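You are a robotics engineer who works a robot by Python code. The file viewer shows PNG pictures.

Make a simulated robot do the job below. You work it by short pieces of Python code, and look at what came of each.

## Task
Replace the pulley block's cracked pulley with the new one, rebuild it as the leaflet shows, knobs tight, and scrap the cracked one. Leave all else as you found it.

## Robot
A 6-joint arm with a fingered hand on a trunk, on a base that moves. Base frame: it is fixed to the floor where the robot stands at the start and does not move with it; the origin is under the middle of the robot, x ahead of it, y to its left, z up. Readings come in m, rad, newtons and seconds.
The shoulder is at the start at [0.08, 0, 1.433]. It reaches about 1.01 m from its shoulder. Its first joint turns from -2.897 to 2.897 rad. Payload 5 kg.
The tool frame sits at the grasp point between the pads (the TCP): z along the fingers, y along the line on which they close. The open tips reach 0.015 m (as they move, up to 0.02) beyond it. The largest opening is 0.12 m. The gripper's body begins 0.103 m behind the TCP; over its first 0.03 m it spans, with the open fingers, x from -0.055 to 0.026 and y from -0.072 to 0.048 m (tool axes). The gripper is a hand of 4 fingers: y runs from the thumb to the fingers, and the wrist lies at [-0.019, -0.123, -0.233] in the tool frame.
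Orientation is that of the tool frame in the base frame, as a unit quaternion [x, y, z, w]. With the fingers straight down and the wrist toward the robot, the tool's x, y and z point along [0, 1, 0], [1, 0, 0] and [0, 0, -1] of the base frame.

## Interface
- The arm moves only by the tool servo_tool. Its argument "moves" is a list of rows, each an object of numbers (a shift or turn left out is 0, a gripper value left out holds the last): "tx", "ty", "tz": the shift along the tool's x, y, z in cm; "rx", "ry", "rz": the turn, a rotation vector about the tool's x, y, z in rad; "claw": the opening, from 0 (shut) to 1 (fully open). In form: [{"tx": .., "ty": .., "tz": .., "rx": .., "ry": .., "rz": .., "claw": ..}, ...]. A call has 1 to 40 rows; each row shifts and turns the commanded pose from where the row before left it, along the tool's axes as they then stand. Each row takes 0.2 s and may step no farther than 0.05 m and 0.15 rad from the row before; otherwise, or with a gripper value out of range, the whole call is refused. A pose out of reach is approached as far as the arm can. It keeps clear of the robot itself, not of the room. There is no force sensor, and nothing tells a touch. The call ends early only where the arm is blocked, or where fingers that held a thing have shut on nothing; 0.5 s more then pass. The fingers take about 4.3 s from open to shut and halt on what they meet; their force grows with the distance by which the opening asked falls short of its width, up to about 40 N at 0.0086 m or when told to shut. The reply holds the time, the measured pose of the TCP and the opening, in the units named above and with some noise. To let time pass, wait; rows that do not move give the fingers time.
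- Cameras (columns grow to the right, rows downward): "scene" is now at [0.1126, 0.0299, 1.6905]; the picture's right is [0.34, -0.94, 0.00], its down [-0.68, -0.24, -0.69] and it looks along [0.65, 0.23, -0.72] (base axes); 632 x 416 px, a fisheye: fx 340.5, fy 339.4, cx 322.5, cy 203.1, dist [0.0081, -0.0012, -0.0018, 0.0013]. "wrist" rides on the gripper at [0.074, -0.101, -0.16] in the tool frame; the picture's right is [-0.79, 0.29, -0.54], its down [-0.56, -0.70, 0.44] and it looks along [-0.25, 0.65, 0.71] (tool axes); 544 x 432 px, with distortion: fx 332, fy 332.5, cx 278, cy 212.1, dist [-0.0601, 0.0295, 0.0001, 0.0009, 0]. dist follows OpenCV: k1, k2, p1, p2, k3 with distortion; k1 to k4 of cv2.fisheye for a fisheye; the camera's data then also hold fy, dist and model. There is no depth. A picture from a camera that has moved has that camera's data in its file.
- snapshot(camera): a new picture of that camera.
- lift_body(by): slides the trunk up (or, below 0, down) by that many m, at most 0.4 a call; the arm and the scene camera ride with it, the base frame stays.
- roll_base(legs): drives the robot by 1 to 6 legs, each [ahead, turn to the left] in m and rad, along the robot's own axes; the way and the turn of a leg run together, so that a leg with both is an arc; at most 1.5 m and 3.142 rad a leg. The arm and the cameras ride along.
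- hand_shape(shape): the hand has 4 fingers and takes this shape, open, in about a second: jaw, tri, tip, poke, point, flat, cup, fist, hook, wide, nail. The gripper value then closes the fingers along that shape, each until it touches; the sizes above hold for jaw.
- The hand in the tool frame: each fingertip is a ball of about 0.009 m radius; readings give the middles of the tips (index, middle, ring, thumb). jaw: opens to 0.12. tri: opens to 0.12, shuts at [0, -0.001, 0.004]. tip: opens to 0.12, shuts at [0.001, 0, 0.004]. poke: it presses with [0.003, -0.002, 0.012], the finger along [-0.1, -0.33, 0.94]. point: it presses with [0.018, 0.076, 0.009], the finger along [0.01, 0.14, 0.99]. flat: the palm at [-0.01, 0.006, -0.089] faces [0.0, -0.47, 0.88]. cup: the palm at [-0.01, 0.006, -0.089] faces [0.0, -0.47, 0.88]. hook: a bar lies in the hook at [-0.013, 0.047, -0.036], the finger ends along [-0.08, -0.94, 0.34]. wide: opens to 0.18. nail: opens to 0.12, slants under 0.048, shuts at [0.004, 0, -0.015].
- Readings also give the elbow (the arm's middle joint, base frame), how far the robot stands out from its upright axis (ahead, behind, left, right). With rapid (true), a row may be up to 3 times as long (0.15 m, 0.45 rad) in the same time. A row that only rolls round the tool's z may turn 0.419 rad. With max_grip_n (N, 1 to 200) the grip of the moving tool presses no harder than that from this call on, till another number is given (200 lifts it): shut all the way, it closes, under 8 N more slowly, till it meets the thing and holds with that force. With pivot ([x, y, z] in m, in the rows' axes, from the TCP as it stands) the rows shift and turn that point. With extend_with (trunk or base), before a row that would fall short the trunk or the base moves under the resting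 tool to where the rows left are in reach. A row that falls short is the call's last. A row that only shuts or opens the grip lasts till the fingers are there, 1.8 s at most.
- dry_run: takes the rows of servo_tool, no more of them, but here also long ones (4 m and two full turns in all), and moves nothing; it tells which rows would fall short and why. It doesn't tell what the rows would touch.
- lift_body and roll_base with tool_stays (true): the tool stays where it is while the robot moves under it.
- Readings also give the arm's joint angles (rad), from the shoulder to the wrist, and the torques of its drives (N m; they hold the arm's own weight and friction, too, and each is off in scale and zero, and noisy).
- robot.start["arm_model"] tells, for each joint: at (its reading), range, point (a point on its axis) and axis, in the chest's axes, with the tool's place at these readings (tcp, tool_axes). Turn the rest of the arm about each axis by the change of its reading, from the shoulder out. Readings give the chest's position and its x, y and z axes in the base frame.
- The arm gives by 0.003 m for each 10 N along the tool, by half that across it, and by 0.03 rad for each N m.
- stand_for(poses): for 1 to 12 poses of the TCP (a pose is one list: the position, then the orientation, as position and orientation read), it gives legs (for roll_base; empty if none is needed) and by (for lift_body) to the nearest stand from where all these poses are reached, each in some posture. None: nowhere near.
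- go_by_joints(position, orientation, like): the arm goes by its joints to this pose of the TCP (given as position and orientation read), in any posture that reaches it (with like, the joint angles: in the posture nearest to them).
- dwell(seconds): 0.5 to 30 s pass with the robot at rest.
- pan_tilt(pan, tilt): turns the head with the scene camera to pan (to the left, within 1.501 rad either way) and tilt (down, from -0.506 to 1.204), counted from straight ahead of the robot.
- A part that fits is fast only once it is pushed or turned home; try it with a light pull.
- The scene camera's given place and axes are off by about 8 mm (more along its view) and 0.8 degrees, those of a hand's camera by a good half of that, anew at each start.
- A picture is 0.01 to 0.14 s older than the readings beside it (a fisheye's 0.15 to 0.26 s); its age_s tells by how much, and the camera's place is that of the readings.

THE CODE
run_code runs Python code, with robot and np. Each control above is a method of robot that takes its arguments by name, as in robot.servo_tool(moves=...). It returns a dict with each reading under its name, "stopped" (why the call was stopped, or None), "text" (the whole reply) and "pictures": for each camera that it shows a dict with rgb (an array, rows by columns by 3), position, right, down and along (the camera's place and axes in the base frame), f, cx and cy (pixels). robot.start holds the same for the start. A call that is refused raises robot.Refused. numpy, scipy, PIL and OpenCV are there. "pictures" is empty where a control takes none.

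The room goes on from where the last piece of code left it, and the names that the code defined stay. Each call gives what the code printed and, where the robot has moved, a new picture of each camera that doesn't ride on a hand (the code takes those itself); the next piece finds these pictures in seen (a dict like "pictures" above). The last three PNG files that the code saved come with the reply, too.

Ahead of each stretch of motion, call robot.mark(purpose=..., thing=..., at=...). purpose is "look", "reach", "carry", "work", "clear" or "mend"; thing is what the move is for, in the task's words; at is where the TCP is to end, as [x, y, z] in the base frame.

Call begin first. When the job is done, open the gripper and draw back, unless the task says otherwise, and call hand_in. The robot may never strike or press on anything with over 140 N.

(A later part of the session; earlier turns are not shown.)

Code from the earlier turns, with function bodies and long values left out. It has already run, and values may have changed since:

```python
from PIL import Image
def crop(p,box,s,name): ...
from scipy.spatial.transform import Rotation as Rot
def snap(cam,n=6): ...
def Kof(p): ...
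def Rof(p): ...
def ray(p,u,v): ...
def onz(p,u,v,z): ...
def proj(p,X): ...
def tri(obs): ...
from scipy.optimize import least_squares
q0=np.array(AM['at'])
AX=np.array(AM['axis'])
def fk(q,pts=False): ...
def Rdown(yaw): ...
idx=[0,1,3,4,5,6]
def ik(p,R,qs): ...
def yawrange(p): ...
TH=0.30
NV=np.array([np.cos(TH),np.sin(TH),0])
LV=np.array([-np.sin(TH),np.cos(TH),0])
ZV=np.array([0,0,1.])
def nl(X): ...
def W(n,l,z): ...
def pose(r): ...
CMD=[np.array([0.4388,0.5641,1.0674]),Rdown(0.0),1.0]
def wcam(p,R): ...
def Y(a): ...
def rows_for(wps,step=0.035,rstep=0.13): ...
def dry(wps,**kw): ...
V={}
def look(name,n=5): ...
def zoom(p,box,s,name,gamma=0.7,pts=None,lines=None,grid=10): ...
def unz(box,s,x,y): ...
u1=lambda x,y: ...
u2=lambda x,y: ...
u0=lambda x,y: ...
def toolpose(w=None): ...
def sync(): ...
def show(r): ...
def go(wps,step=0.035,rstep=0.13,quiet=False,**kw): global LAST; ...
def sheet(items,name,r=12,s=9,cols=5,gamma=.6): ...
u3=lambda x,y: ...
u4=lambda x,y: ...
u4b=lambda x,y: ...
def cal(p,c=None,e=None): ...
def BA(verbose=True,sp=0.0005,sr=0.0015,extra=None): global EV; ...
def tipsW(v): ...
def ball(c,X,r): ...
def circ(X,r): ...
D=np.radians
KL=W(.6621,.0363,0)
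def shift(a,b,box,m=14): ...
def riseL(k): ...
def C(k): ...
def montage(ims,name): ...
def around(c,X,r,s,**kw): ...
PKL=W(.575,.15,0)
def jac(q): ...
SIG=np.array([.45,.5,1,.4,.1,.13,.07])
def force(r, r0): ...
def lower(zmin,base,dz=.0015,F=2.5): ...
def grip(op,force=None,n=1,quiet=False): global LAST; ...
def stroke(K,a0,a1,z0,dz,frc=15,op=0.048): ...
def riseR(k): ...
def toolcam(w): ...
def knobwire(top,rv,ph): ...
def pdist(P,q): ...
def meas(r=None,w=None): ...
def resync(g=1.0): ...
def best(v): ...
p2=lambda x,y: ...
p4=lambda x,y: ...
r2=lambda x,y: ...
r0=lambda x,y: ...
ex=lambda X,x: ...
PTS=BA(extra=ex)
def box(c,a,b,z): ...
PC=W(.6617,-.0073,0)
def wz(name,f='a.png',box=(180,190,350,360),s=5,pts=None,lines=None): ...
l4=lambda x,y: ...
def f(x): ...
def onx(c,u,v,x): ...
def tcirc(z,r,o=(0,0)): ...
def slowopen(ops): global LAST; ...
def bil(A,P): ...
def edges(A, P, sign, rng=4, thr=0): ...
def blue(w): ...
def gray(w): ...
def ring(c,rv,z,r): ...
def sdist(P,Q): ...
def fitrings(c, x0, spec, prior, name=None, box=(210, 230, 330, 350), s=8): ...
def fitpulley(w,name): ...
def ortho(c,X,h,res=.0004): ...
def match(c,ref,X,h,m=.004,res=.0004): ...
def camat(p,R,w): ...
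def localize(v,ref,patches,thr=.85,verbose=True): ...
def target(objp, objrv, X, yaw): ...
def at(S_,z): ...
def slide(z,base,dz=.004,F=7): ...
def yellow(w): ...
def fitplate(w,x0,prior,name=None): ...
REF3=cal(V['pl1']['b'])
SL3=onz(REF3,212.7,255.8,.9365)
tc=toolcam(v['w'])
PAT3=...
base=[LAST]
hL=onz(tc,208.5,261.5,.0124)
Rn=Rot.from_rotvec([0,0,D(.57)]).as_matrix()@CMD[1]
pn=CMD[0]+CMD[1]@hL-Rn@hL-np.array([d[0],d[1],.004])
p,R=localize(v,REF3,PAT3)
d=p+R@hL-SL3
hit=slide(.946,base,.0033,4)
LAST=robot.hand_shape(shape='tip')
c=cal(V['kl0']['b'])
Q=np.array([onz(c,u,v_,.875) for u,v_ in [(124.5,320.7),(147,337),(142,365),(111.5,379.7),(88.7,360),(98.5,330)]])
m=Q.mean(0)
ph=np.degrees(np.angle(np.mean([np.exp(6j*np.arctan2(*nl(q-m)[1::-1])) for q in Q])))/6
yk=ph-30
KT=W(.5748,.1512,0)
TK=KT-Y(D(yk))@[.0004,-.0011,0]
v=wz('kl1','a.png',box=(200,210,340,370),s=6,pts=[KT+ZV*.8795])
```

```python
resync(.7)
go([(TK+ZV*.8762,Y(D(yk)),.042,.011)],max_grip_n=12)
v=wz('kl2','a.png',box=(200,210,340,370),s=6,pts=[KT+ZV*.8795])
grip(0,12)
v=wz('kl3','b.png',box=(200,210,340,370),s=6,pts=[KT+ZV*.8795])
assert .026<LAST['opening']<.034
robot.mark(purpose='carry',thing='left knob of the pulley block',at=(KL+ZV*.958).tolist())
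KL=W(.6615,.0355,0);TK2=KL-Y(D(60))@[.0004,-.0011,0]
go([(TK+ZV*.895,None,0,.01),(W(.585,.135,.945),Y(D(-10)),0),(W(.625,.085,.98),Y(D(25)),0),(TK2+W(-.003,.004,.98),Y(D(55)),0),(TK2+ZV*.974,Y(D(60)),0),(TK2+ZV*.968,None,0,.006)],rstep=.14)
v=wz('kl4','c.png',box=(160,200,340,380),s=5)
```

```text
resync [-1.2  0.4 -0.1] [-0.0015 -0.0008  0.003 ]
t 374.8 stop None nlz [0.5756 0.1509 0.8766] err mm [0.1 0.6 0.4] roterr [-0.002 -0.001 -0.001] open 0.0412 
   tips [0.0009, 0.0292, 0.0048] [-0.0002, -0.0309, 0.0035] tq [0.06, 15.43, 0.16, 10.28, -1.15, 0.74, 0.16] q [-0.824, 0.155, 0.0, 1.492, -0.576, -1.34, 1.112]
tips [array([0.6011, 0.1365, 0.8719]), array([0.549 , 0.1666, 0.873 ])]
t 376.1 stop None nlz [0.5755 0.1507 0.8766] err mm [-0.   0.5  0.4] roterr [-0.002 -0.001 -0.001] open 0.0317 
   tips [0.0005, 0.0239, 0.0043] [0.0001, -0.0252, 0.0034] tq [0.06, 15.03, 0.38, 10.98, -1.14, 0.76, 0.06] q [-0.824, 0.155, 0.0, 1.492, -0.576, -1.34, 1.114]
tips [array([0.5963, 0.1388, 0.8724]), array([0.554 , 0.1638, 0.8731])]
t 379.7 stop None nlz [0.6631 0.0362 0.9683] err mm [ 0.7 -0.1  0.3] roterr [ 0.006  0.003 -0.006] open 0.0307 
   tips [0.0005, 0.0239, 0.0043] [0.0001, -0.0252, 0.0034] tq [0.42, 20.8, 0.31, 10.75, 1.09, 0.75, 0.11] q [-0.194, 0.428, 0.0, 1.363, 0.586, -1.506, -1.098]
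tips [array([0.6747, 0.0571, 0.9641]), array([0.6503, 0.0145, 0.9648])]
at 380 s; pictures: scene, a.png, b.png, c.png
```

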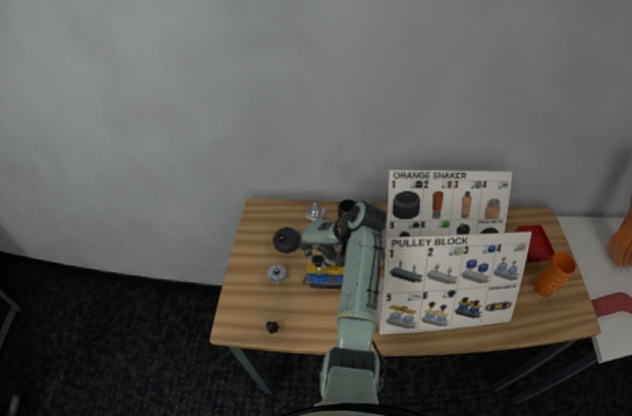

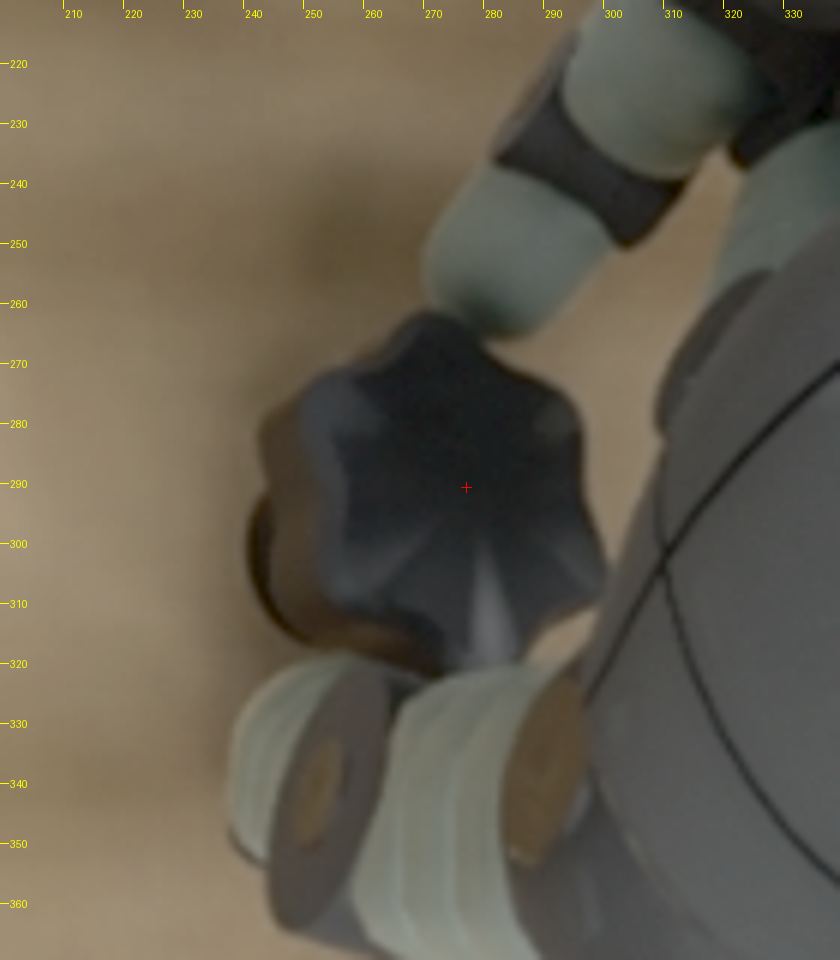

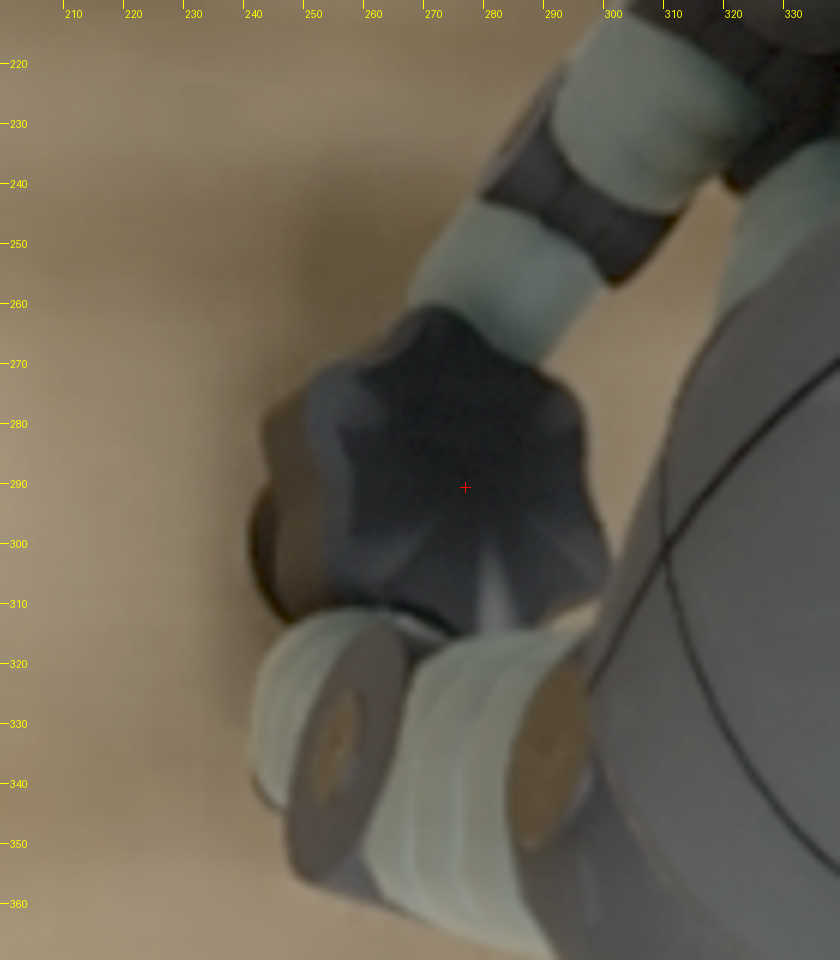

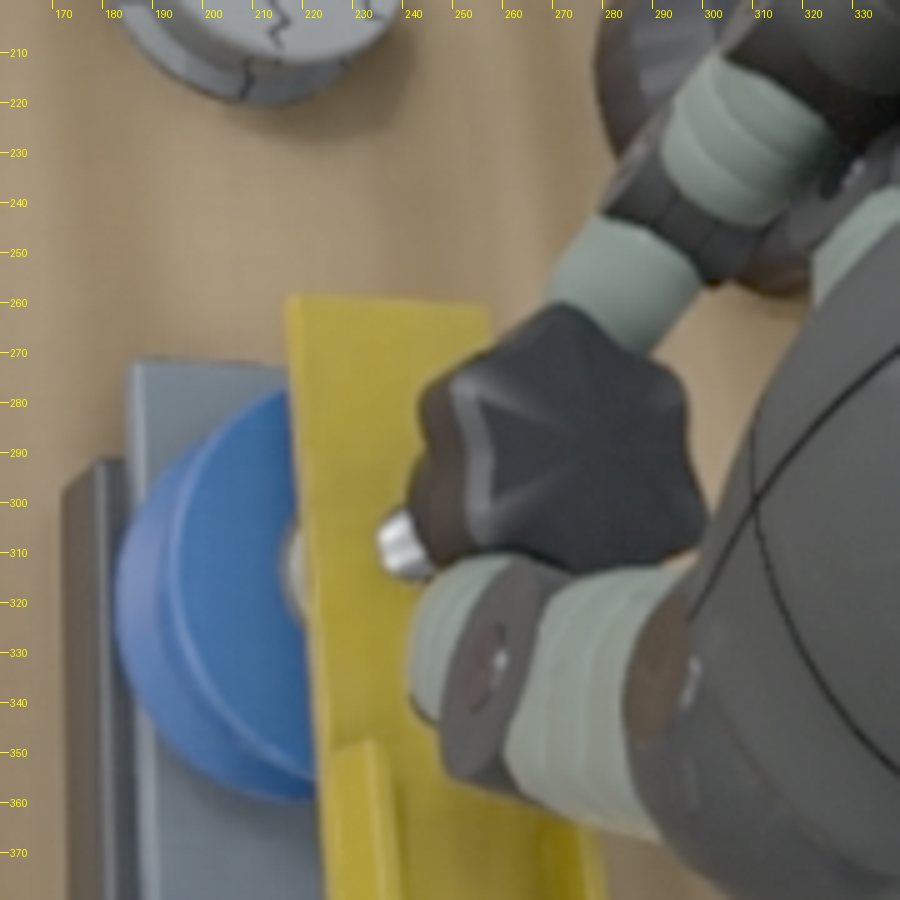

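```python
REF4=cal(best(V['gL1350']))
PAT4=[(W(.642,.075,.875),.008),(W(.637,.055,.862),.008),(at(SL3,.9113)-NV*.026+LV*.01,.006),(at(SL3,.9113)-NV*.024-LV*.016,.006),(at(SL3,.889)-NV*.028,.007),(at(SL3,.889)-NV*.02-LV*.02,.007)]
tc=toolcam(v['w']);px=np.array([278.3,289.5])
for k in ['gL1170','gL1350','g5']:
    RF=cal(best(V[k]));sh=shift(v['w'],V[k]['w'],(246,268,275,305));sh2=shift(v['w'],V[k]['w'],(283,266,302,308));zt_={'gL1170':.9557+.0041,'gL1350':.9557+.0047,'g5':.9557+.0016}[k]
    AXk=onz(RF,*(px+(sh+sh2)/2),zt_);p,R=localize(v,RF,PAT4);kt=onz(tc,*px,-.0029);kb=kt+[0,0,.0285]
    print(k,sh,sh2,nl(AXk),kt,'off',np.round(nl(p+R@kb-at(AXk,.9365))*1e3,2))
    if k=='gL1350':AXL=AXk
p,R=localize(v,REF4,PAT4)
zoom(camat(p,R,v['w']),(220,250,310,330),11,'a.png',.5,lines=[circ(at(AXL,.9265),.0045),circ(at(AXL,.9365),.0045),circ(p+R@kb,.0095),circ(p+R@kb,.0045)]+[p+w_@R.T for w_ in knobwire(kt,[0,0,0],0)[:2]])
```

```text
loc [0.98, 0.97, 0.97, 0.91, 0.97, 0.97] corr mm [-0.24  0.13 -0.25] res px 0.88
gL1170 [-1.7567 -1.2561] [-1.1577  0.0028] [0.6625 0.0355 0.9598] [-0.0006  0.0001 -0.0029] off [0.26 0.58 5.41]
 loc [0.98, 0.97, 0.96, 0.93, 0.98, 0.97] corr mm [ 0.29  0.06 -0.59] res px 0.65
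gL1350 [-0.8844 -0.9857] [-0.3423  0.3652] [0.6629 0.0353 0.9604] [-0.0006  0.0001 -0.0029] off [0.44 0.7  5.07]
 loc [0.98, 0.95, 0.97, 0.92, 0.95, 0.98] corr mm [-0.78  0.51 -0.1 ] res px 1.48
g5 [-1.5232 -2.0905] [-0.7677 -0.2889] [0.6619 0.0358 0.9573] [-0.0006  0.0001 -0.0029] off [0.35 0.58 5.56]
 loc [0.98, 0.97, 0.96, 0.93, 0.98, 0.97] corr mm [ 0.29  0.06 -0.59] res px 0.65
at 380 s; pictures: a.png
```

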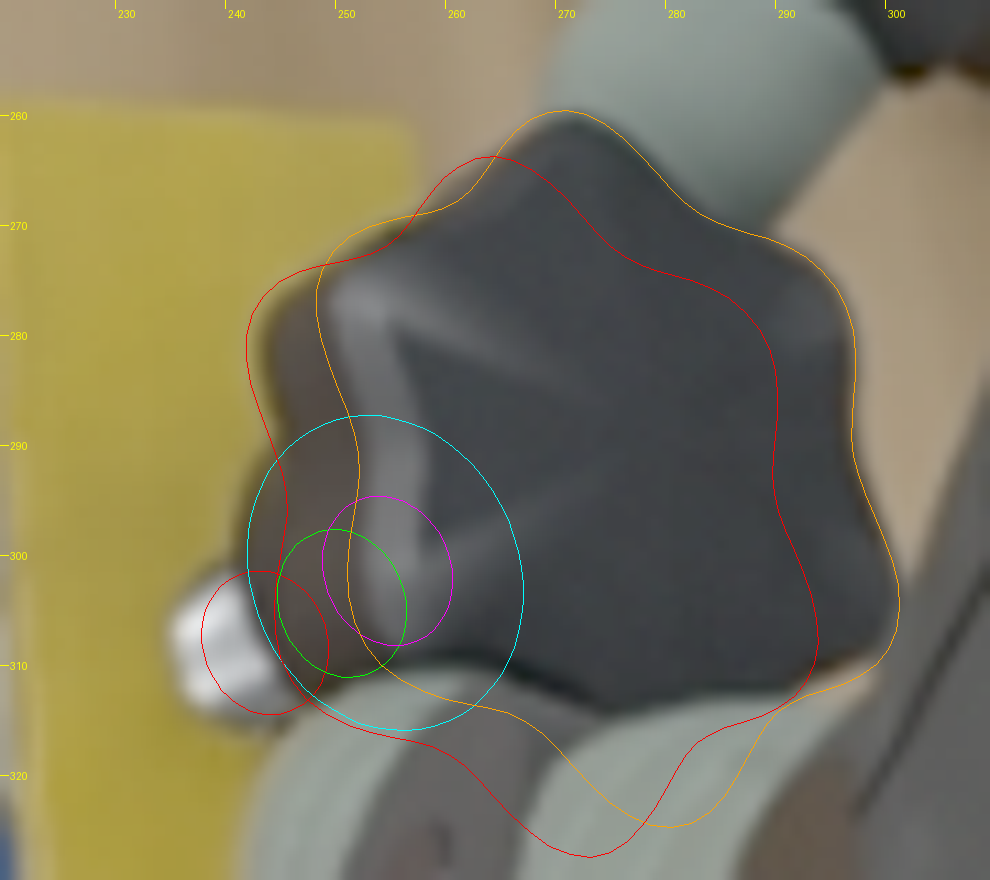

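```python
base=[LAST]
go([(CMD[0]+W(-.0008,-.0006,-.004),None,0)],step=.002,quiet=True);base.append(LAST)
v=wz('kl5','a.png',box=(200,240,320,360),s=7);p,R=localize(v,REF4,PAT4);d=p+R@kb-at(AXL,.9365)+W(.0004,0,0);print('off',np.round(nl(d)*1e3,2))
go([(CMD[0]-np.array([d[0]*.7,d[1]*.7,.002]),None,0)],step=.002,quiet=True);print(force(LAST,base))
hit=slide(.953,base,.002,3)
v=wz('kl6','b.png',box=(200,240,320,360),s=7);p,R=localize(v,REF4,PAT4);print(hit,'knob foot',nl(p+R@kb),shift(V['kl4']['w'],v['w'],(246,268,275,305)))
```

```text
tips [array([0.6737, 0.0558, 0.9591]), array([0.6492, 0.0133, 0.9599])]
 loc [0.99, 0.98, 0.98, 0.95, 0.98, 0.97] corr mm [ 0.3   0.3  -0.06] res px 0.72
off [ 0.73 -0.62  1.25]
[0.0558 0.2957 1.062 ]
0.96 [0.6604 0.0347 0.9597] F [0.4 0.7 2.8] 0.0311
0.958 [0.6603 0.0345 0.9593] F [-0.8  0.6 -2.4] 0.0312
0.956 [0.6604 0.0353 0.9599] F [ 0.1  0.4 -4.6] 0.0314
tips [array([0.6736, 0.0557, 0.9547]), array([0.6491, 0.0131, 0.9554])]
 loc [0.98, 0.99, 0.99, 0.96, 0.99, 0.97] corr mm [ 0.23 -0.26  0.1 ] res px 0.6
True knob foot [0.6619 0.0348 0.9336] [ 0.2184 -0.7807]
at 383 s; pictures: scene, a.png, b.png
```

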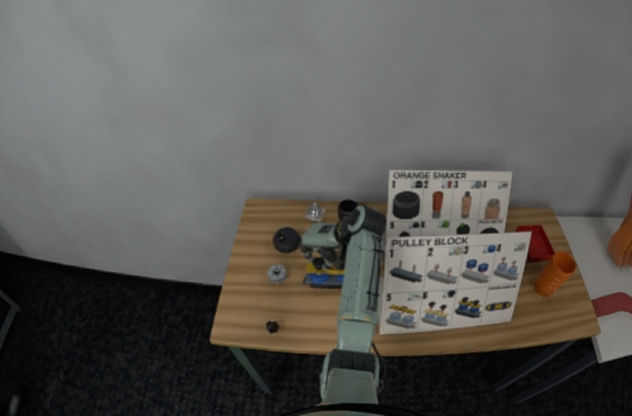

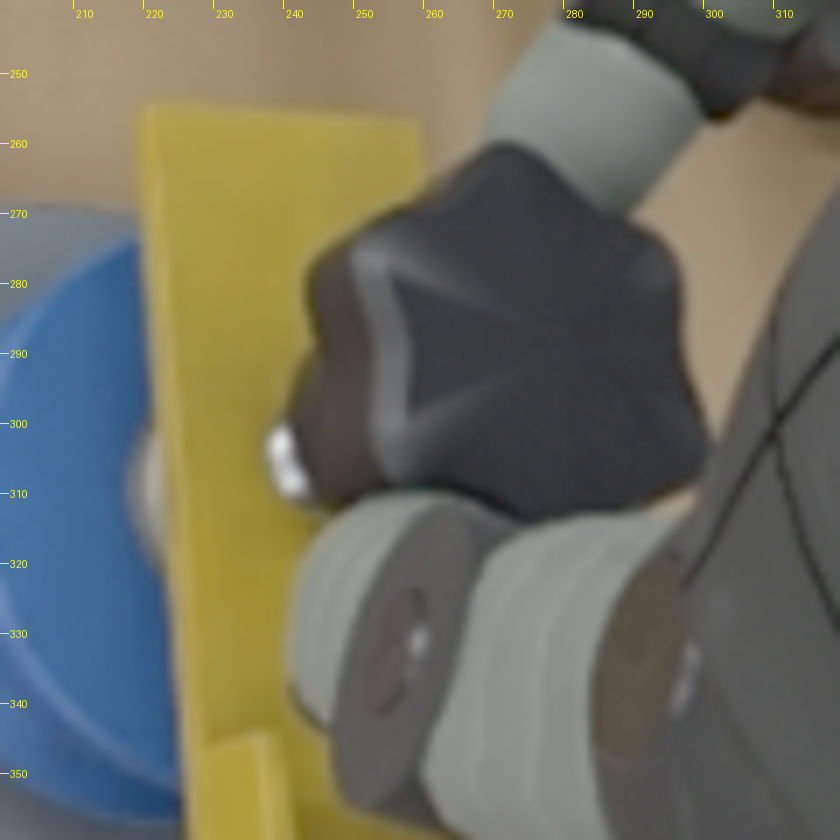

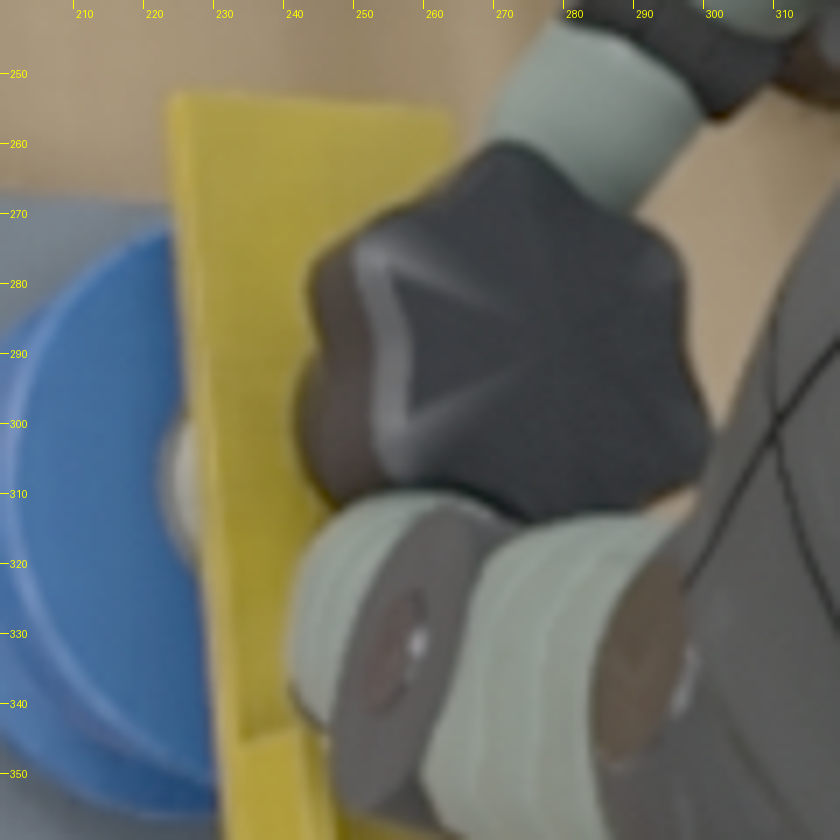

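```python
KLc=at(CMD[0]+CMD[1]@kt,0);print(nl(KLc))
robot.mark(purpose='work',thing='left knob of the pulley block',at=(KLc+ZV*.952).tolist())
def arc(K,a0,a1,z0,z1,off=np.zeros(3),n=6,op=0,bias=np.zeros(3)):
    out=[]
    for s in np.linspace(0,1,n+1)[1:]:
        R=Y(D(a0+(a1-a0)*s));out.append((at(K-R@off+bias*s,z0+(z1-z0)*s),R,op))
    return out
go(arc(KLc,60,-120,.956,.9555,kt,bias=W(.0008,0,0)),rstep=.14);b=LAST
v=wz('kl7','a.png',box=(180,210,340,370),s=5)
go([(CMD[0]+ZV*.0065,None,0)],step=.0035);print(force(LAST,b))
v=wz('kl8','b.png',box=(180,210,340,370),s=5)
```

```text
[0.6617 0.0359 0.    ]
t 388.1 stop None nlz [0.6626 0.036  0.9586] err mm [-0.5  0.3  3.1] roterr [ 0.001 -0.    -0.002] open 0.0318 
   tips [0.0007, 0.0244, 0.0042] [0.0001, -0.0252, 0.0034] tq [0.71, 24.61, 0.16, 8.26, -0.81, 0.16, 0.19] q [-0.569, 0.81, 0.0, 0.656, -0.464, -1.92, 2.306]
tips [array([0.6509, 0.0145, 0.9544]), array([0.6753, 0.0577, 0.9552])]
t 388.7 stop None nlz [0.6623 0.0362 0.9588] err mm [-0.7  0.6 -3.2] roterr [0.006 0.001 0.001] open 0.0308 
   tips [0.0014, 0.0237, 0.0048] [0.0015, -0.0255, 0.003] tq [0.32, 28.74, 0.6, 10.15, -1.59, -1.02, 0.22] q [-0.569, 0.798, 0.0, 0.686, -0.464, -1.937, 2.293]
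[-2.1459  0.0755  9.3491]
tips [array([0.6517, 0.015 , 0.9539]), array([0.6763, 0.0576, 0.9559])]
at 389 s; pictures: scene, a.png, b.png
```

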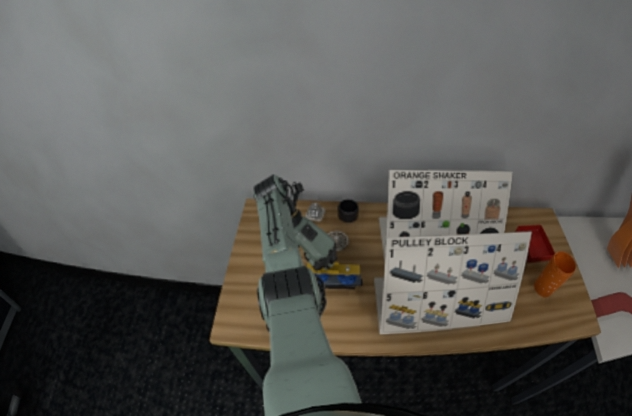

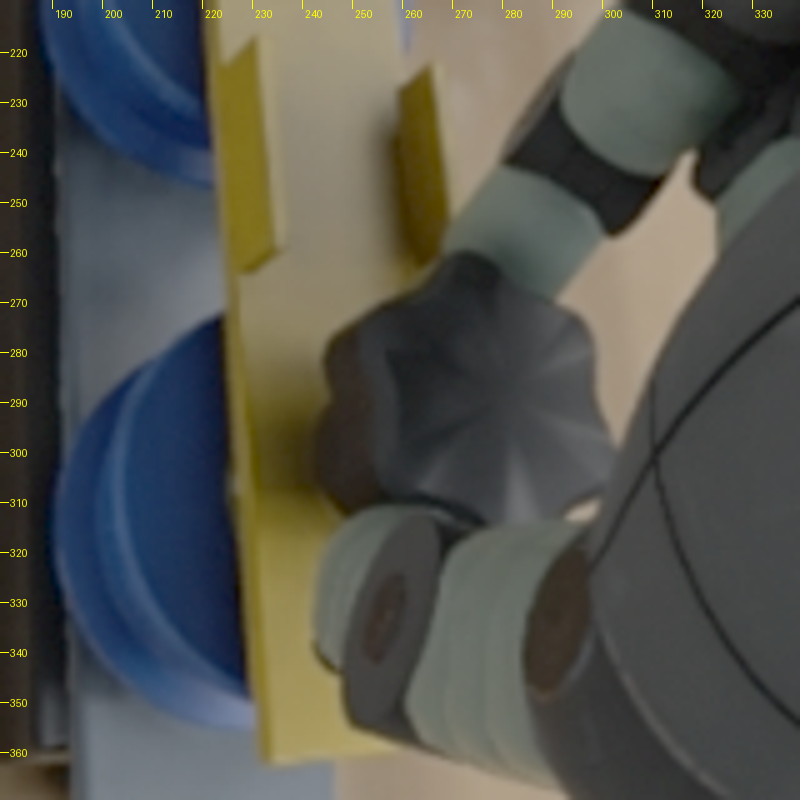

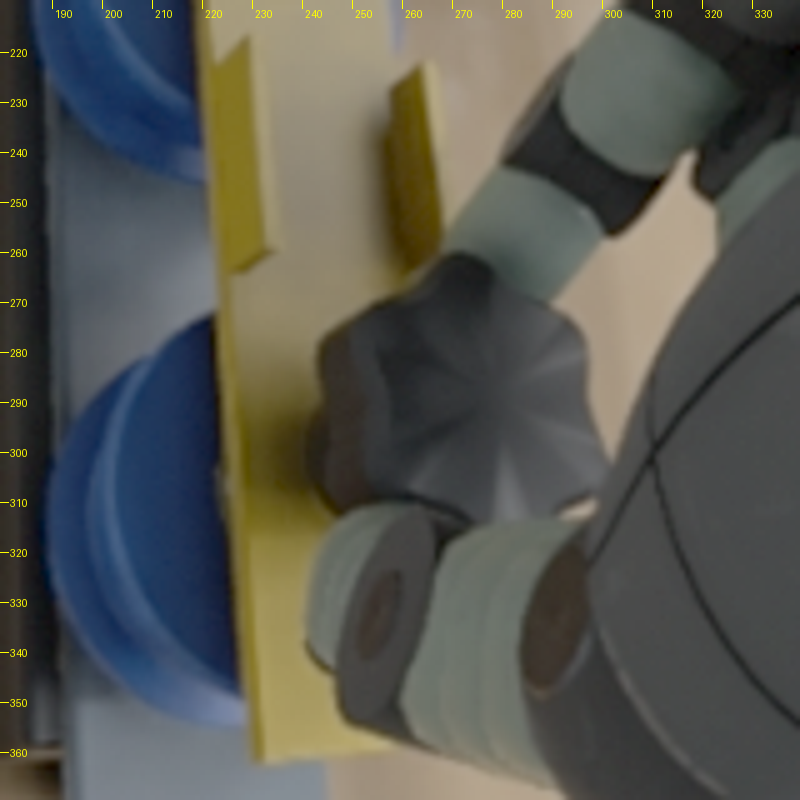

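```python
def wrench(r,r0):
    t0=np.mean([x['joint torques'] for x in r0],0) if isinstance(r0,list) else np.array(r0['joint torques'])
    d=np.array(r['joint torques'])-t0;A=jac(r['joint angles'])[[0,1,2,5]].T
    x=np.linalg.lstsq(A[idx]/SIG[idx,None],d[idx]/SIG[idx],rcond=None)[0];return np.r_[nl(x[:3]),x[3]]
def yawof(R):return np.degrees(np.arctan2(R[1,1],R[0,1])-TH)
def regrip(K,a0,z0,frc=15,op=.048):
    a_=yawof(CMD[1]);r0=grip(op,quiet=True);resync(.5)
    go(arc(K,a_,a0,CMD[0][2],z0,n=2,op=op),rstep=.148,quiet=True);rf=LAST
    r1=grip(0,frc,quiet=True);assert .024<r1['opening']<.0345,r1['text']
    return r0,rf,r1
def screw(K,a0,a1,z0,dz,frc=15):
    r0,rf,r1=regrip(K,a0,z0,frc)
    r=go(arc(K,a0,a1,z0,z0+dz,n=2),rstep=.148,quiet=True)
    f=wrench(r,r0);print('grip',nl(np.array(r1['position'])),r1['opening'],'end',nl(np.array(r['position'])),r['opening'],'W',f.round(2),'yaw',round(yawof(meas()[1]),2),'tipx',r['fingertips'][0][0],r['fingertips'][3][0])
    return r,f
KLs=W(.6617,.0357,0);inL=180
for i in range(6):
    r,f=screw(KLs,60,-120,.9580-inL/360*.0015,-.0008);inL+=180
    v=look('sL%d'%inL,3);print(inL,shift(V['kl7']['w'],v['w'],(244,262,275,305))-shift(V['kl7']['w'],v['w'],(186,280,222,356)))
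    if f[3]<-.3 or not .026<r['opening']<.0335:break
zoom(v['w'],(180,210,340,370),5,'a.png',.55)
```

```text
resync [-0.5 -0.1 -0.6] [ 0.0055  0.0021 -0.0005]
grip [0.6623 0.037  0.9573] 0.0301 end [0.6621 0.0349 0.9558] 0.029 W [ 1.27  0.57  1.77 -0.09] yaw -120.16 tipx 0.0008 -0.0006
360 [-0.4491 -0.0936]
resync [0.  0.7 1.1] [-0.0027  0.0061 -0.0015]
grip [0.6632 0.0351 0.9567] 0.0291 end [0.6608 0.0341 0.9578] 0.026 W [2.12 0.66 2.59 0.14] yaw -120.23 tipx 0.001 -0.0009
540 [-0.873   0.3233]
at 415 s; pictures: scene, a.png
```

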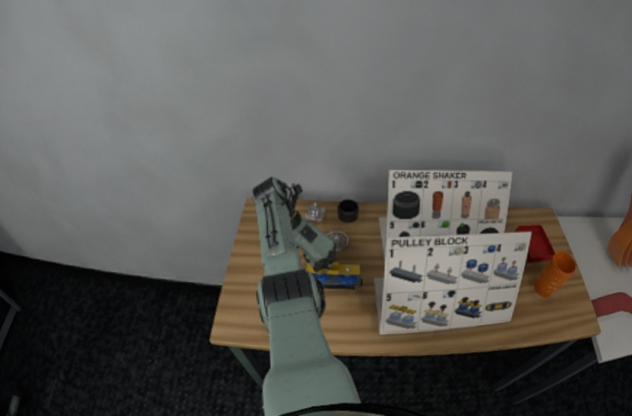

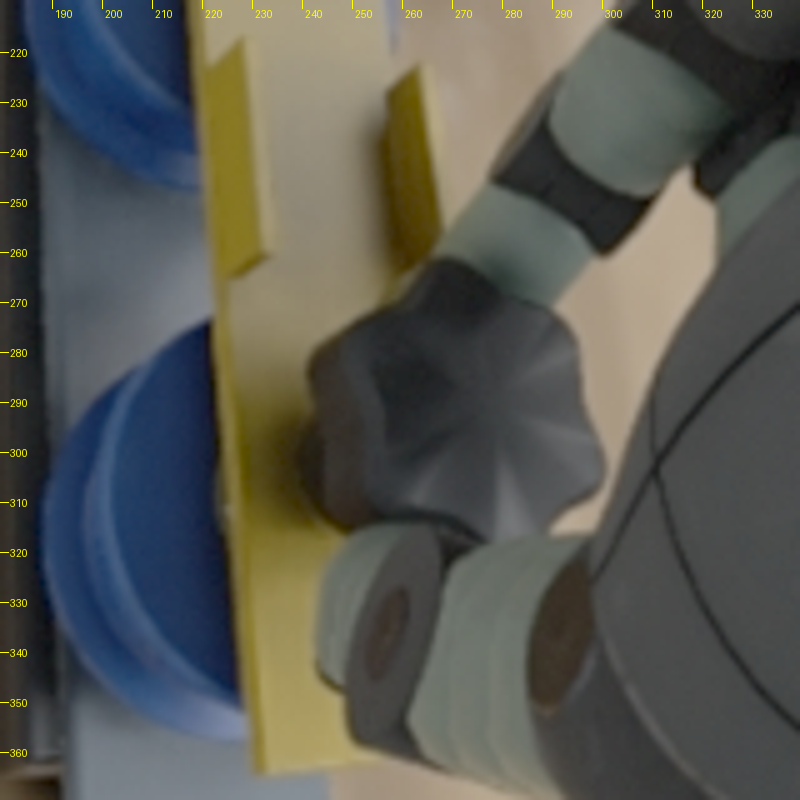

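```python
KLs=W(.6613,.0355,0)
for i in range(4):
    r,f=screw(KLs,60,-120,.9572-inL/360*.0014,-.0008);inL+=180
    v=look('sL%d'%inL,3);print(inL,shift(V['kl7']['w'],v['w'],(244,262,275,305))-shift(V['kl7']['w'],v['w'],(186,280,222,356)))
    if f[3]<-.3 or r['opening']>.0335:break
zoom(v['w'],(180,210,340,370),5,'a.png',.55)
```

```text
resync [-0.2 -0.5  2.1] [ 0.0002  0.0022 -0.003 ]
grip [0.6625 0.0348 0.9544] 0.0287 end [0.6615 0.0347 0.9547] 0.0286 W [ 2.96 -0.08  2.75  0.02] yaw -120.28 tipx 0.0008 0.0001
720 [-1.0274  0.5309]
resync [ 0.7 -0.5  1.1] [-0.002  -0.0056 -0.0012]
grip [0.6629 0.0351 0.9559] 0.0294 end [0.6618 0.0344 0.954 ] 0.0279 W [ 2.    0.47  1.39 -0.11] yaw -120.05 tipx 0.0017 -0.001
900 [-0.8467  0.5001]
resync [ 0.6 -1.7  1.6] [-0.0024 -0.0013  0.0033]
grip [0.662  0.0369 0.9553] 0.0302 end [0.6611 0.0345 0.9552] 0.0302 W [-1.11  4.86  4.69 -0.19] yaw -120.41 tipx 0.002 0.0012
1080 [-1.3833  1.4965]
resync [0.2 0.8 3.3] [ 0.0045 -0.0022 -0.0015]
grip [0.6623 0.0366 0.9532] 0.0318 end [0.6616 0.0341 0.9529] 0.0311 W [ 0.04  3.26  4.26 -0.05] yaw -120.13 tipx 0.0008 0.0008
1260 [-0.6154  0.2703]
at 467 s; pictures: scene, a.png
```

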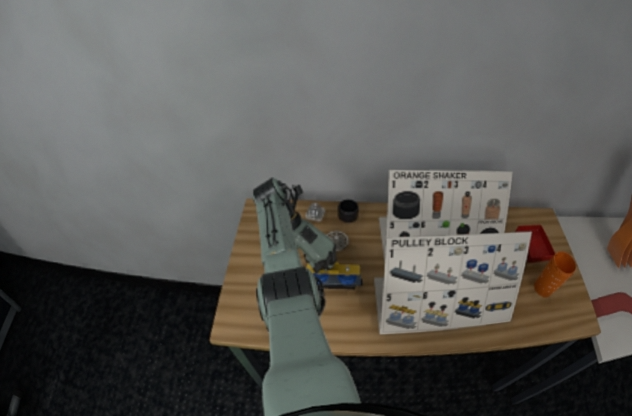

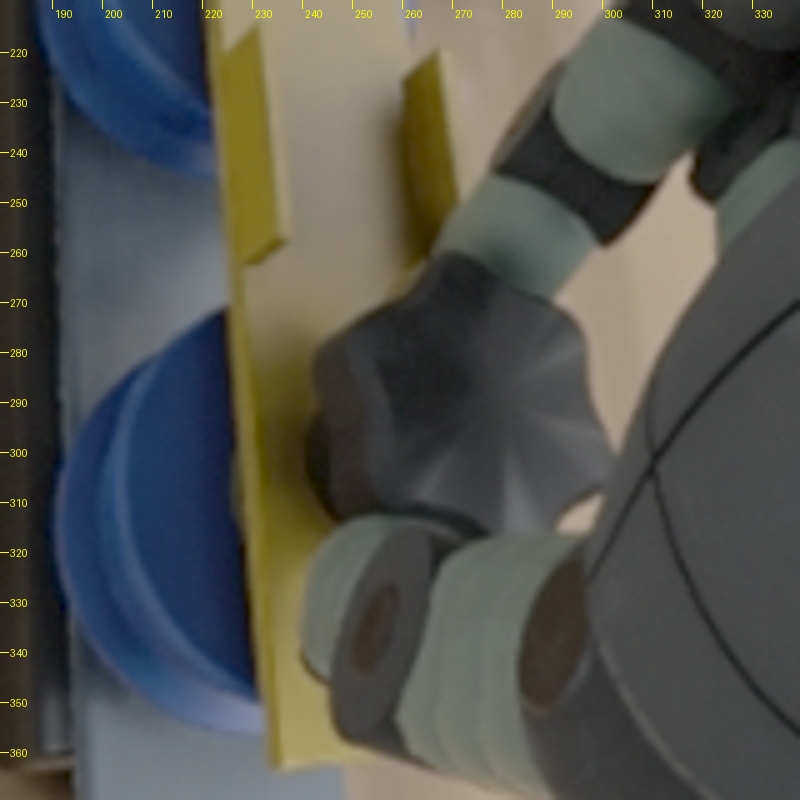

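```python
def tighten(K,a0,a1,z0,frc,da=30,T=.7,new=True):
    if new:regrip(K,a0,z0,frc)
    a=a0;tot=0
    while a>a1+1e-6:
        a2=max(a-da,a1);r=go(arc(K,a,a2,z0,z0,n=1),rstep=.14,quiet=True);tot+=a-a2;a=a2
        t7=r['joint torques'][6]-.08
        print(a,'t7',round(t7,2),'tq',r['joint torques'],'yaw',round(yawof(meas()[1]),2),'open',r['opening'],'tipx',r['fingertips'][0][0],r['fingertips'][3][0],'z',r['position'][2])
        if t7/.8>T or r['opening']>.0335:return a,tot,True
    return a,tot,False
a,tot,hit=tighten(KLs,60,-120,.9522,25,da=45,T=.4);inL+=tot;print(inL,hit)
v=wz('tL1','a.png',box=(180,210,340,370),s=5,pts=[PTS['kL']])
```

```text
resync [-0.9  0.3  1.1] [ 0.0014 -0.0003 -0.0006]
15 t7 0.11 tq [-0.23, 18.95, 0.59, 12.43, 0.71, 1.56, 0.19] yaw 15.2 open 0.0294 tipx 0.0011 -0.0004 z 0.9521
-30 t7 0.18 tq [-1.0, 19.59, 0.78, 12.79, -0.62, 1.49, 0.26] yaw -30.12 open 0.0294 tipx 0.0005 -0.0004 z 0.9528
-75 t7 0.0 tq [-0.31, 24.12, 0.88, 11.69, -1.45, 0.67, 0.08] yaw -75.16 open 0.0295 tipx 0.0005 0.0025 z 0.9519
-120 t7 -0.05 tq [-0.01, 26.5, -0.76, 8.62, -0.48, -1.58, 0.03] yaw -119.62 open 0.029 tipx 0.0018 -0.0021 z 0.9523
1440 False
tips [array([0.6512, 0.0153, 0.9472]), array([0.6711, 0.0581, 0.9489])]
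at 482 s; pictures: scene, a.png
```

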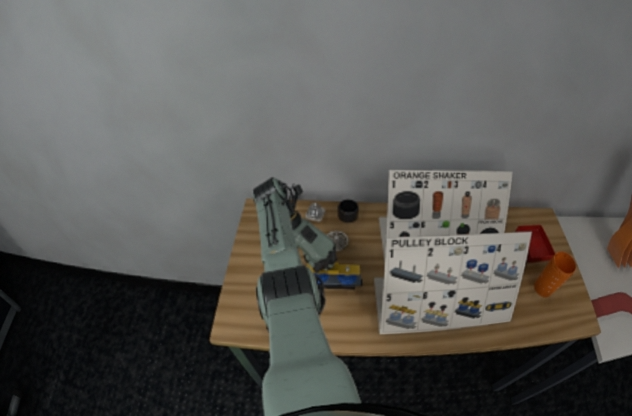

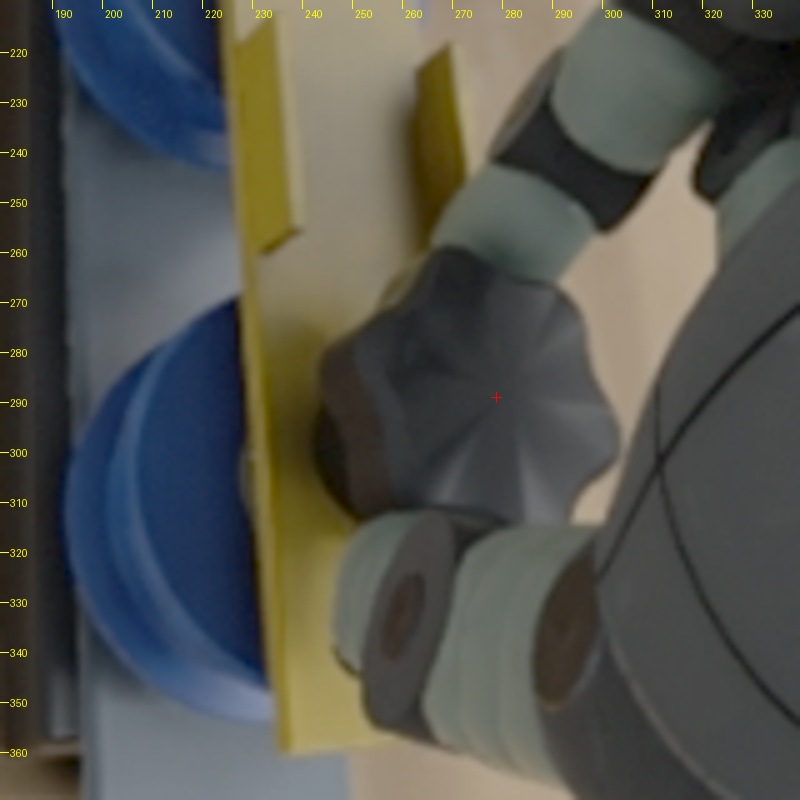

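```python
free=[(V[k]['r']['joint angles'],V[k]['r']['joint torques']) for k in 'a1 a2 a3 a4 a5 r0 pk1 pk2 pk3 pk5 pr4 pl0 pl5 cr0 cr1 cr2 cr7 cr8 np0 np5 np6 sp0 sp3 sp4 sp5 sp7 sp8 pm0 pm5 kl0 kl1 kl2 kl4 kl5 pullL2'.split()]
for tq in [[-0.14,26.27,0.73,8.65,-1.06,-0.77,-0.08],[-0.1,25.47,0.51,8.51,-1.06,-0.93,0.1],[0.34,26.52,0.46,9.93,-0.85,-0.99,-0.04],[0.38,25.34,0.45,9.09,-0.87,-0.8,0.09],[1.31,25.61,-0.36,9.14,-0.75,-0.94,0.08],[0.65,25.2,0.17,9.42,-0.92,-0.91,0.09],[-0.12,25.67,0.36,9.44,-0.88,-0.91,0.07]]:free.append(([-0.571,0.796,0,0.675,-0.468,-1.928,2.311],tq))
for tq in [[0.28,19.96,0.43,10.12,1.25,0.63,0.03],[0.67,20.63,0.25,10.7,1.26,0.61,0.07],[0.73,20.2,0.77,11.0,1.31,0.55,-0.08],[0.05,20.79,0.73,10.17,1.16,0.56,0.19],[0.33,20.3,0.16,10.4,1.29,0.42,0.04]]:free.append(([-0.194,0.419,0,1.352,0.583,-1.486,-1.115],tq))
def pot(q):
    R=np.eye(3);out=[]
    for i in idx:
        R=R@Rot.from_rotvec(AX[i]/np.linalg.norm(AX[i])*(q[i]-q0[i])).as_matrix()
        if i:out+=list(R[2])
    return np.array(out)
def regr(q):
    q=np.array(q,float);G=np.zeros((7,15));a=pot(q)
    for i in idx:
        q2=q.copy();q2[i]+=1e-5;G[i]=(pot(q2)-a)/1e-5
    return G
GS=np.array([regr(q) for q,_ in free]);TS=np.array([t_ for _,t_ in free])
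f=lambda x:np.r_[(((GS@x[:15])*(1+x[15:22])+x[22:29]-TS)/SIG).ravel(),x[15:22]/.05,x[22:29]/.3,x[:15]/30]
GX=least_squares(f,np.zeros(29)).x;print(((GS@GX[:15])*(1+GX[15:22])+GX[22:]-TS).std(0),GX[15:])
def absw(r):
    d=(np.array(r['joint torques'])-GX[22:])/(1+GX[15:22])-regr(r['joint angles'])@GX[:15];A=(jac(r['joint angles']).T/SIG[:,None])[idx]
    P=np.diag(1/np.array([20,20,20,.12,.12,3]));M=np.vstack([A,P]);x=np.linalg.lstsq(M,np.r_[(d/SIG)[idx],np.zeros(6)],rcond=None)[0]
    return np.r_[nl(x[:3]),x[5],np.sqrt(np.linalg.inv(M.T@M)[5,5])]
for k in ['kl7','sL360','sL540','sL720','sL900','sL1080','sL1260','tL1','g2','g3','r2']:print(k,absw(V[k]['r']).round(2))
def phase(v,K,z):
    c=cal(v.get('b') or best(v));g=np.sqrt(gray(c));an=np.arange(0,360,2.);P=lambda r:at(K,z)+r*(np.outer(np.cos(D(an)),NV)+np.outer(np.sin(D(an)),LV))
    return an,c
ims=[]
for k in ['g1','sL1260','tL1']:
    c=cal(best(V[k]));o=ortho(c,at(KL,.9527),.03,.00017);ims.append(Image.fromarray(np.clip(o[::-1,::-1].transpose(1,0,2)*20,0,255).astype(np.uint8)))
montage(ims,'a.png')
```

```text
[0.5009 0.4749 0.3548 0.453  0.0697 0.0847 0.074 ] [-0.     -0.0064 -0.      0.0114 -0.0037  0.0005 -0.0003  0.3536  0.0141
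  0.1681 -0.0115 -0.2226 -0.0743  0.0119]
kl7 [ 2.86 -0.51 -5.17 -0.08  0.1 ]
sL360 [ 1.56  0.62  1.58 -0.08  0.1 ]
sL540 [ 2.52  0.86  2.89 -0.    0.1 ]
sL720 [ 3.21 -0.2   2.22 -0.1   0.1 ]
sL900 [ 2.06  0.13  1.06 -0.11  0.1 ]
sL1080 [-1.23  4.66  4.5  -0.15  0.1 ]
sL1260 [ 0.21  2.82  3.45 -0.08  0.1 ]
tL1 [-2.22  1.44  1.85 -0.16  0.1 ]
g2 [ 2.18 -2.23  6.8   0.1   0.1 ]
g3 [ 2.49 -0.89  6.13  0.03  0.1 ]
r2 [-0.02 -2.65  0.49  0.12  0.11]
at 482 s; pictures: a.png
```

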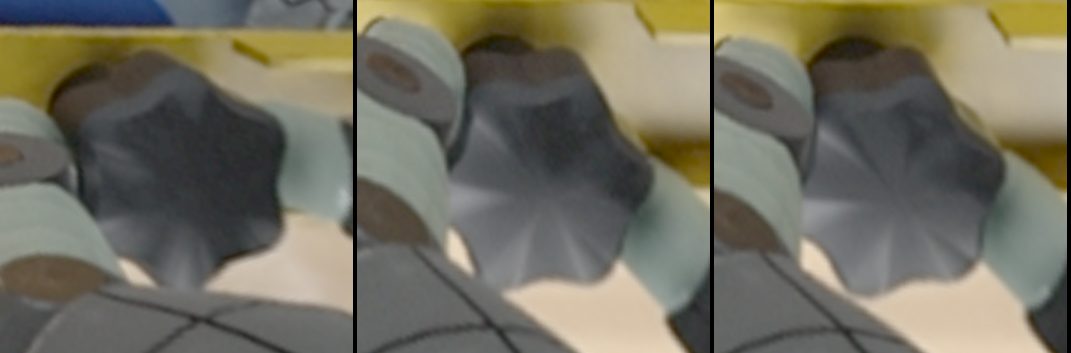

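```python
def knoblag(w,ztop=-.0035):
    c=toolcam(w);A=np.sqrt(gray(w));x=np.array([0,0,0.])
    t=np.linspace(0,2*np.pi,97);sel=(t>D(50))&(t<D(200))
    def score(x):
        r=.0180-.0018*np.cos(6*(t[sel]-x[2]-np.pi/2));P=lambda rr:np.c_[x[0]+rr*np.cos(t[sel]),x[1]+rr*np.sin(t[sel]),ztop+.003+0*rr]
        return (bil(A,proj(c,P(r+.0008))[None])-bil(A,proj(c,P(r-.0008))[None])).clip(-1,1.5).mean()
    from scipy.optimize import minimize
    G=[(a,b,D(p_)) for a in np.arange(-.003,.0031,.001) for b in np.arange(-.003,.0031,.001) for p_ in range(-30,30,6)]
    x=np.array(max(G,key=score));s=minimize(lambda y:-score(y*[1e-3,1e-3,.05]),x/[1e-3,1e-3,.05],method='Nelder-Mead',options=dict(initial_simplex=x/[1e-3,1e-3,.05]+np.vstack([np.zeros(3),.5*np.eye(3)])))
    return -np.degrees(s.x[2]*.05)   # world CCW angle of the hollows relative to the pinch line
for k in ['g1','g2','r1','r2','kl7','sL1260','tL1']:print(k,round(knoblag(V[k]['w']),1))
def tighten(K,a0,a1,z0,frc,da=12,new=True,maxlag=16):
    if new:regrip(K,a0,z0,frc)
    a=a0;l0=knoblag(snap('wrist',2));last=a+l0;print('start lag',round(l0,1),absw(LAST).round(2))
    while a>a1+1e-6:
        a2=max(a-da,a1);r=go(arc(K,a,a2,z0,z0,n=1),rstep=.11,quiet=True);a=a2
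        lag=knoblag(snap('wrist',2));w_=absw(r)
        print(round(a,1),'lag',round(lag,1),'knob moved',round(last-(a+lag),1),'W',w_.round(2),'open',r['opening'],'tipx',r['fingertips'][0][0],r['fingertips'][3][0],'z',r['position'][2]);last=a+lag
        if lag>maxlag or w_[3]<-.8 or r['opening']>.0335:return a,True
    return a,False
a0=knoblag(V['tL1']['w'])
a,hit=tighten(KLs,a0,-100,.9518,40)
v=wz('tL2','a.png',box=(180,210,340,370),s=5,pts=[PTS['kL']])
```

```text
g1 -0.8
g2 10.9
r1 -1.5
r2 -0.0
kl7 0.1
sL1260 3.2
tL1 11.3
resync [-0.6  0.8 -1.1] [-0.0002  0.0045 -0.001 ]
start lag -0.4 [ 0.42  0.32  0.22 -0.06  0.11]
-0.7 lag 12.3 knob moved -0.7 W [ 0.89 -3.92  2.37 -0.25  0.11] open 0.0269 tipx 0.0017 -0.005 z 0.9533
-12.7 lag 16.6 knob moved 7.7 W [ 1.44 -5.18  2.02 -0.32  0.11] open 0.027 tipx 0.0032 -0.0062 z 0.9533
tips [array([0.6851, 0.0354, 0.949 ]), array([0.639 , 0.0356, 0.9503])]
at 490 s; pictures: scene, a.png
```

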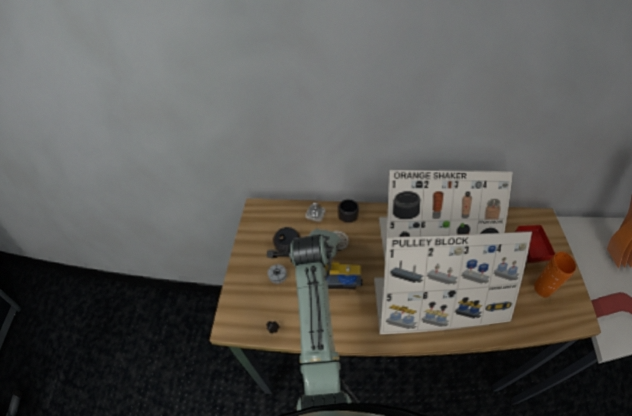

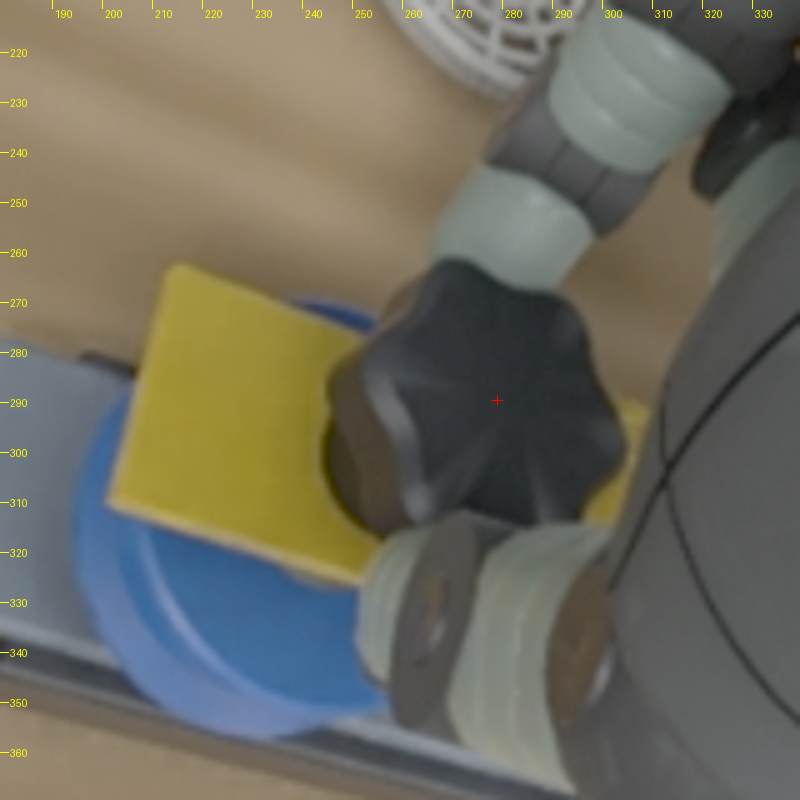

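```python
a,hit=tighten(KLs,a,a-24,.9518,40,da=8,new=False,maxlag=23)
v=wz('tL3','a.png',box=(180,210,340,370),s=5,pts=[PTS['kL']])
```

```text
start lag 17.6 [ 1.44 -5.18  2.02 -0.32  0.11]
-20.7 lag 18.0 knob moved 7.6 W [-1.01 -4.43  1.63 -0.44  0.11] open 0.0263 tipx 0.0032 -0.0068 z 0.9535
-28.7 lag 24.3 knob moved 1.7 W [-2.87 -4.16  1.4  -1.04  0.1 ] open 0.0251 tipx 0.0033 -0.0094 z 0.9532
tips [array([0.6842, 0.0315, 0.95  ]), array([0.6374, 0.0409, 0.9512])]
at 492 s; pictures: scene, a.png
```

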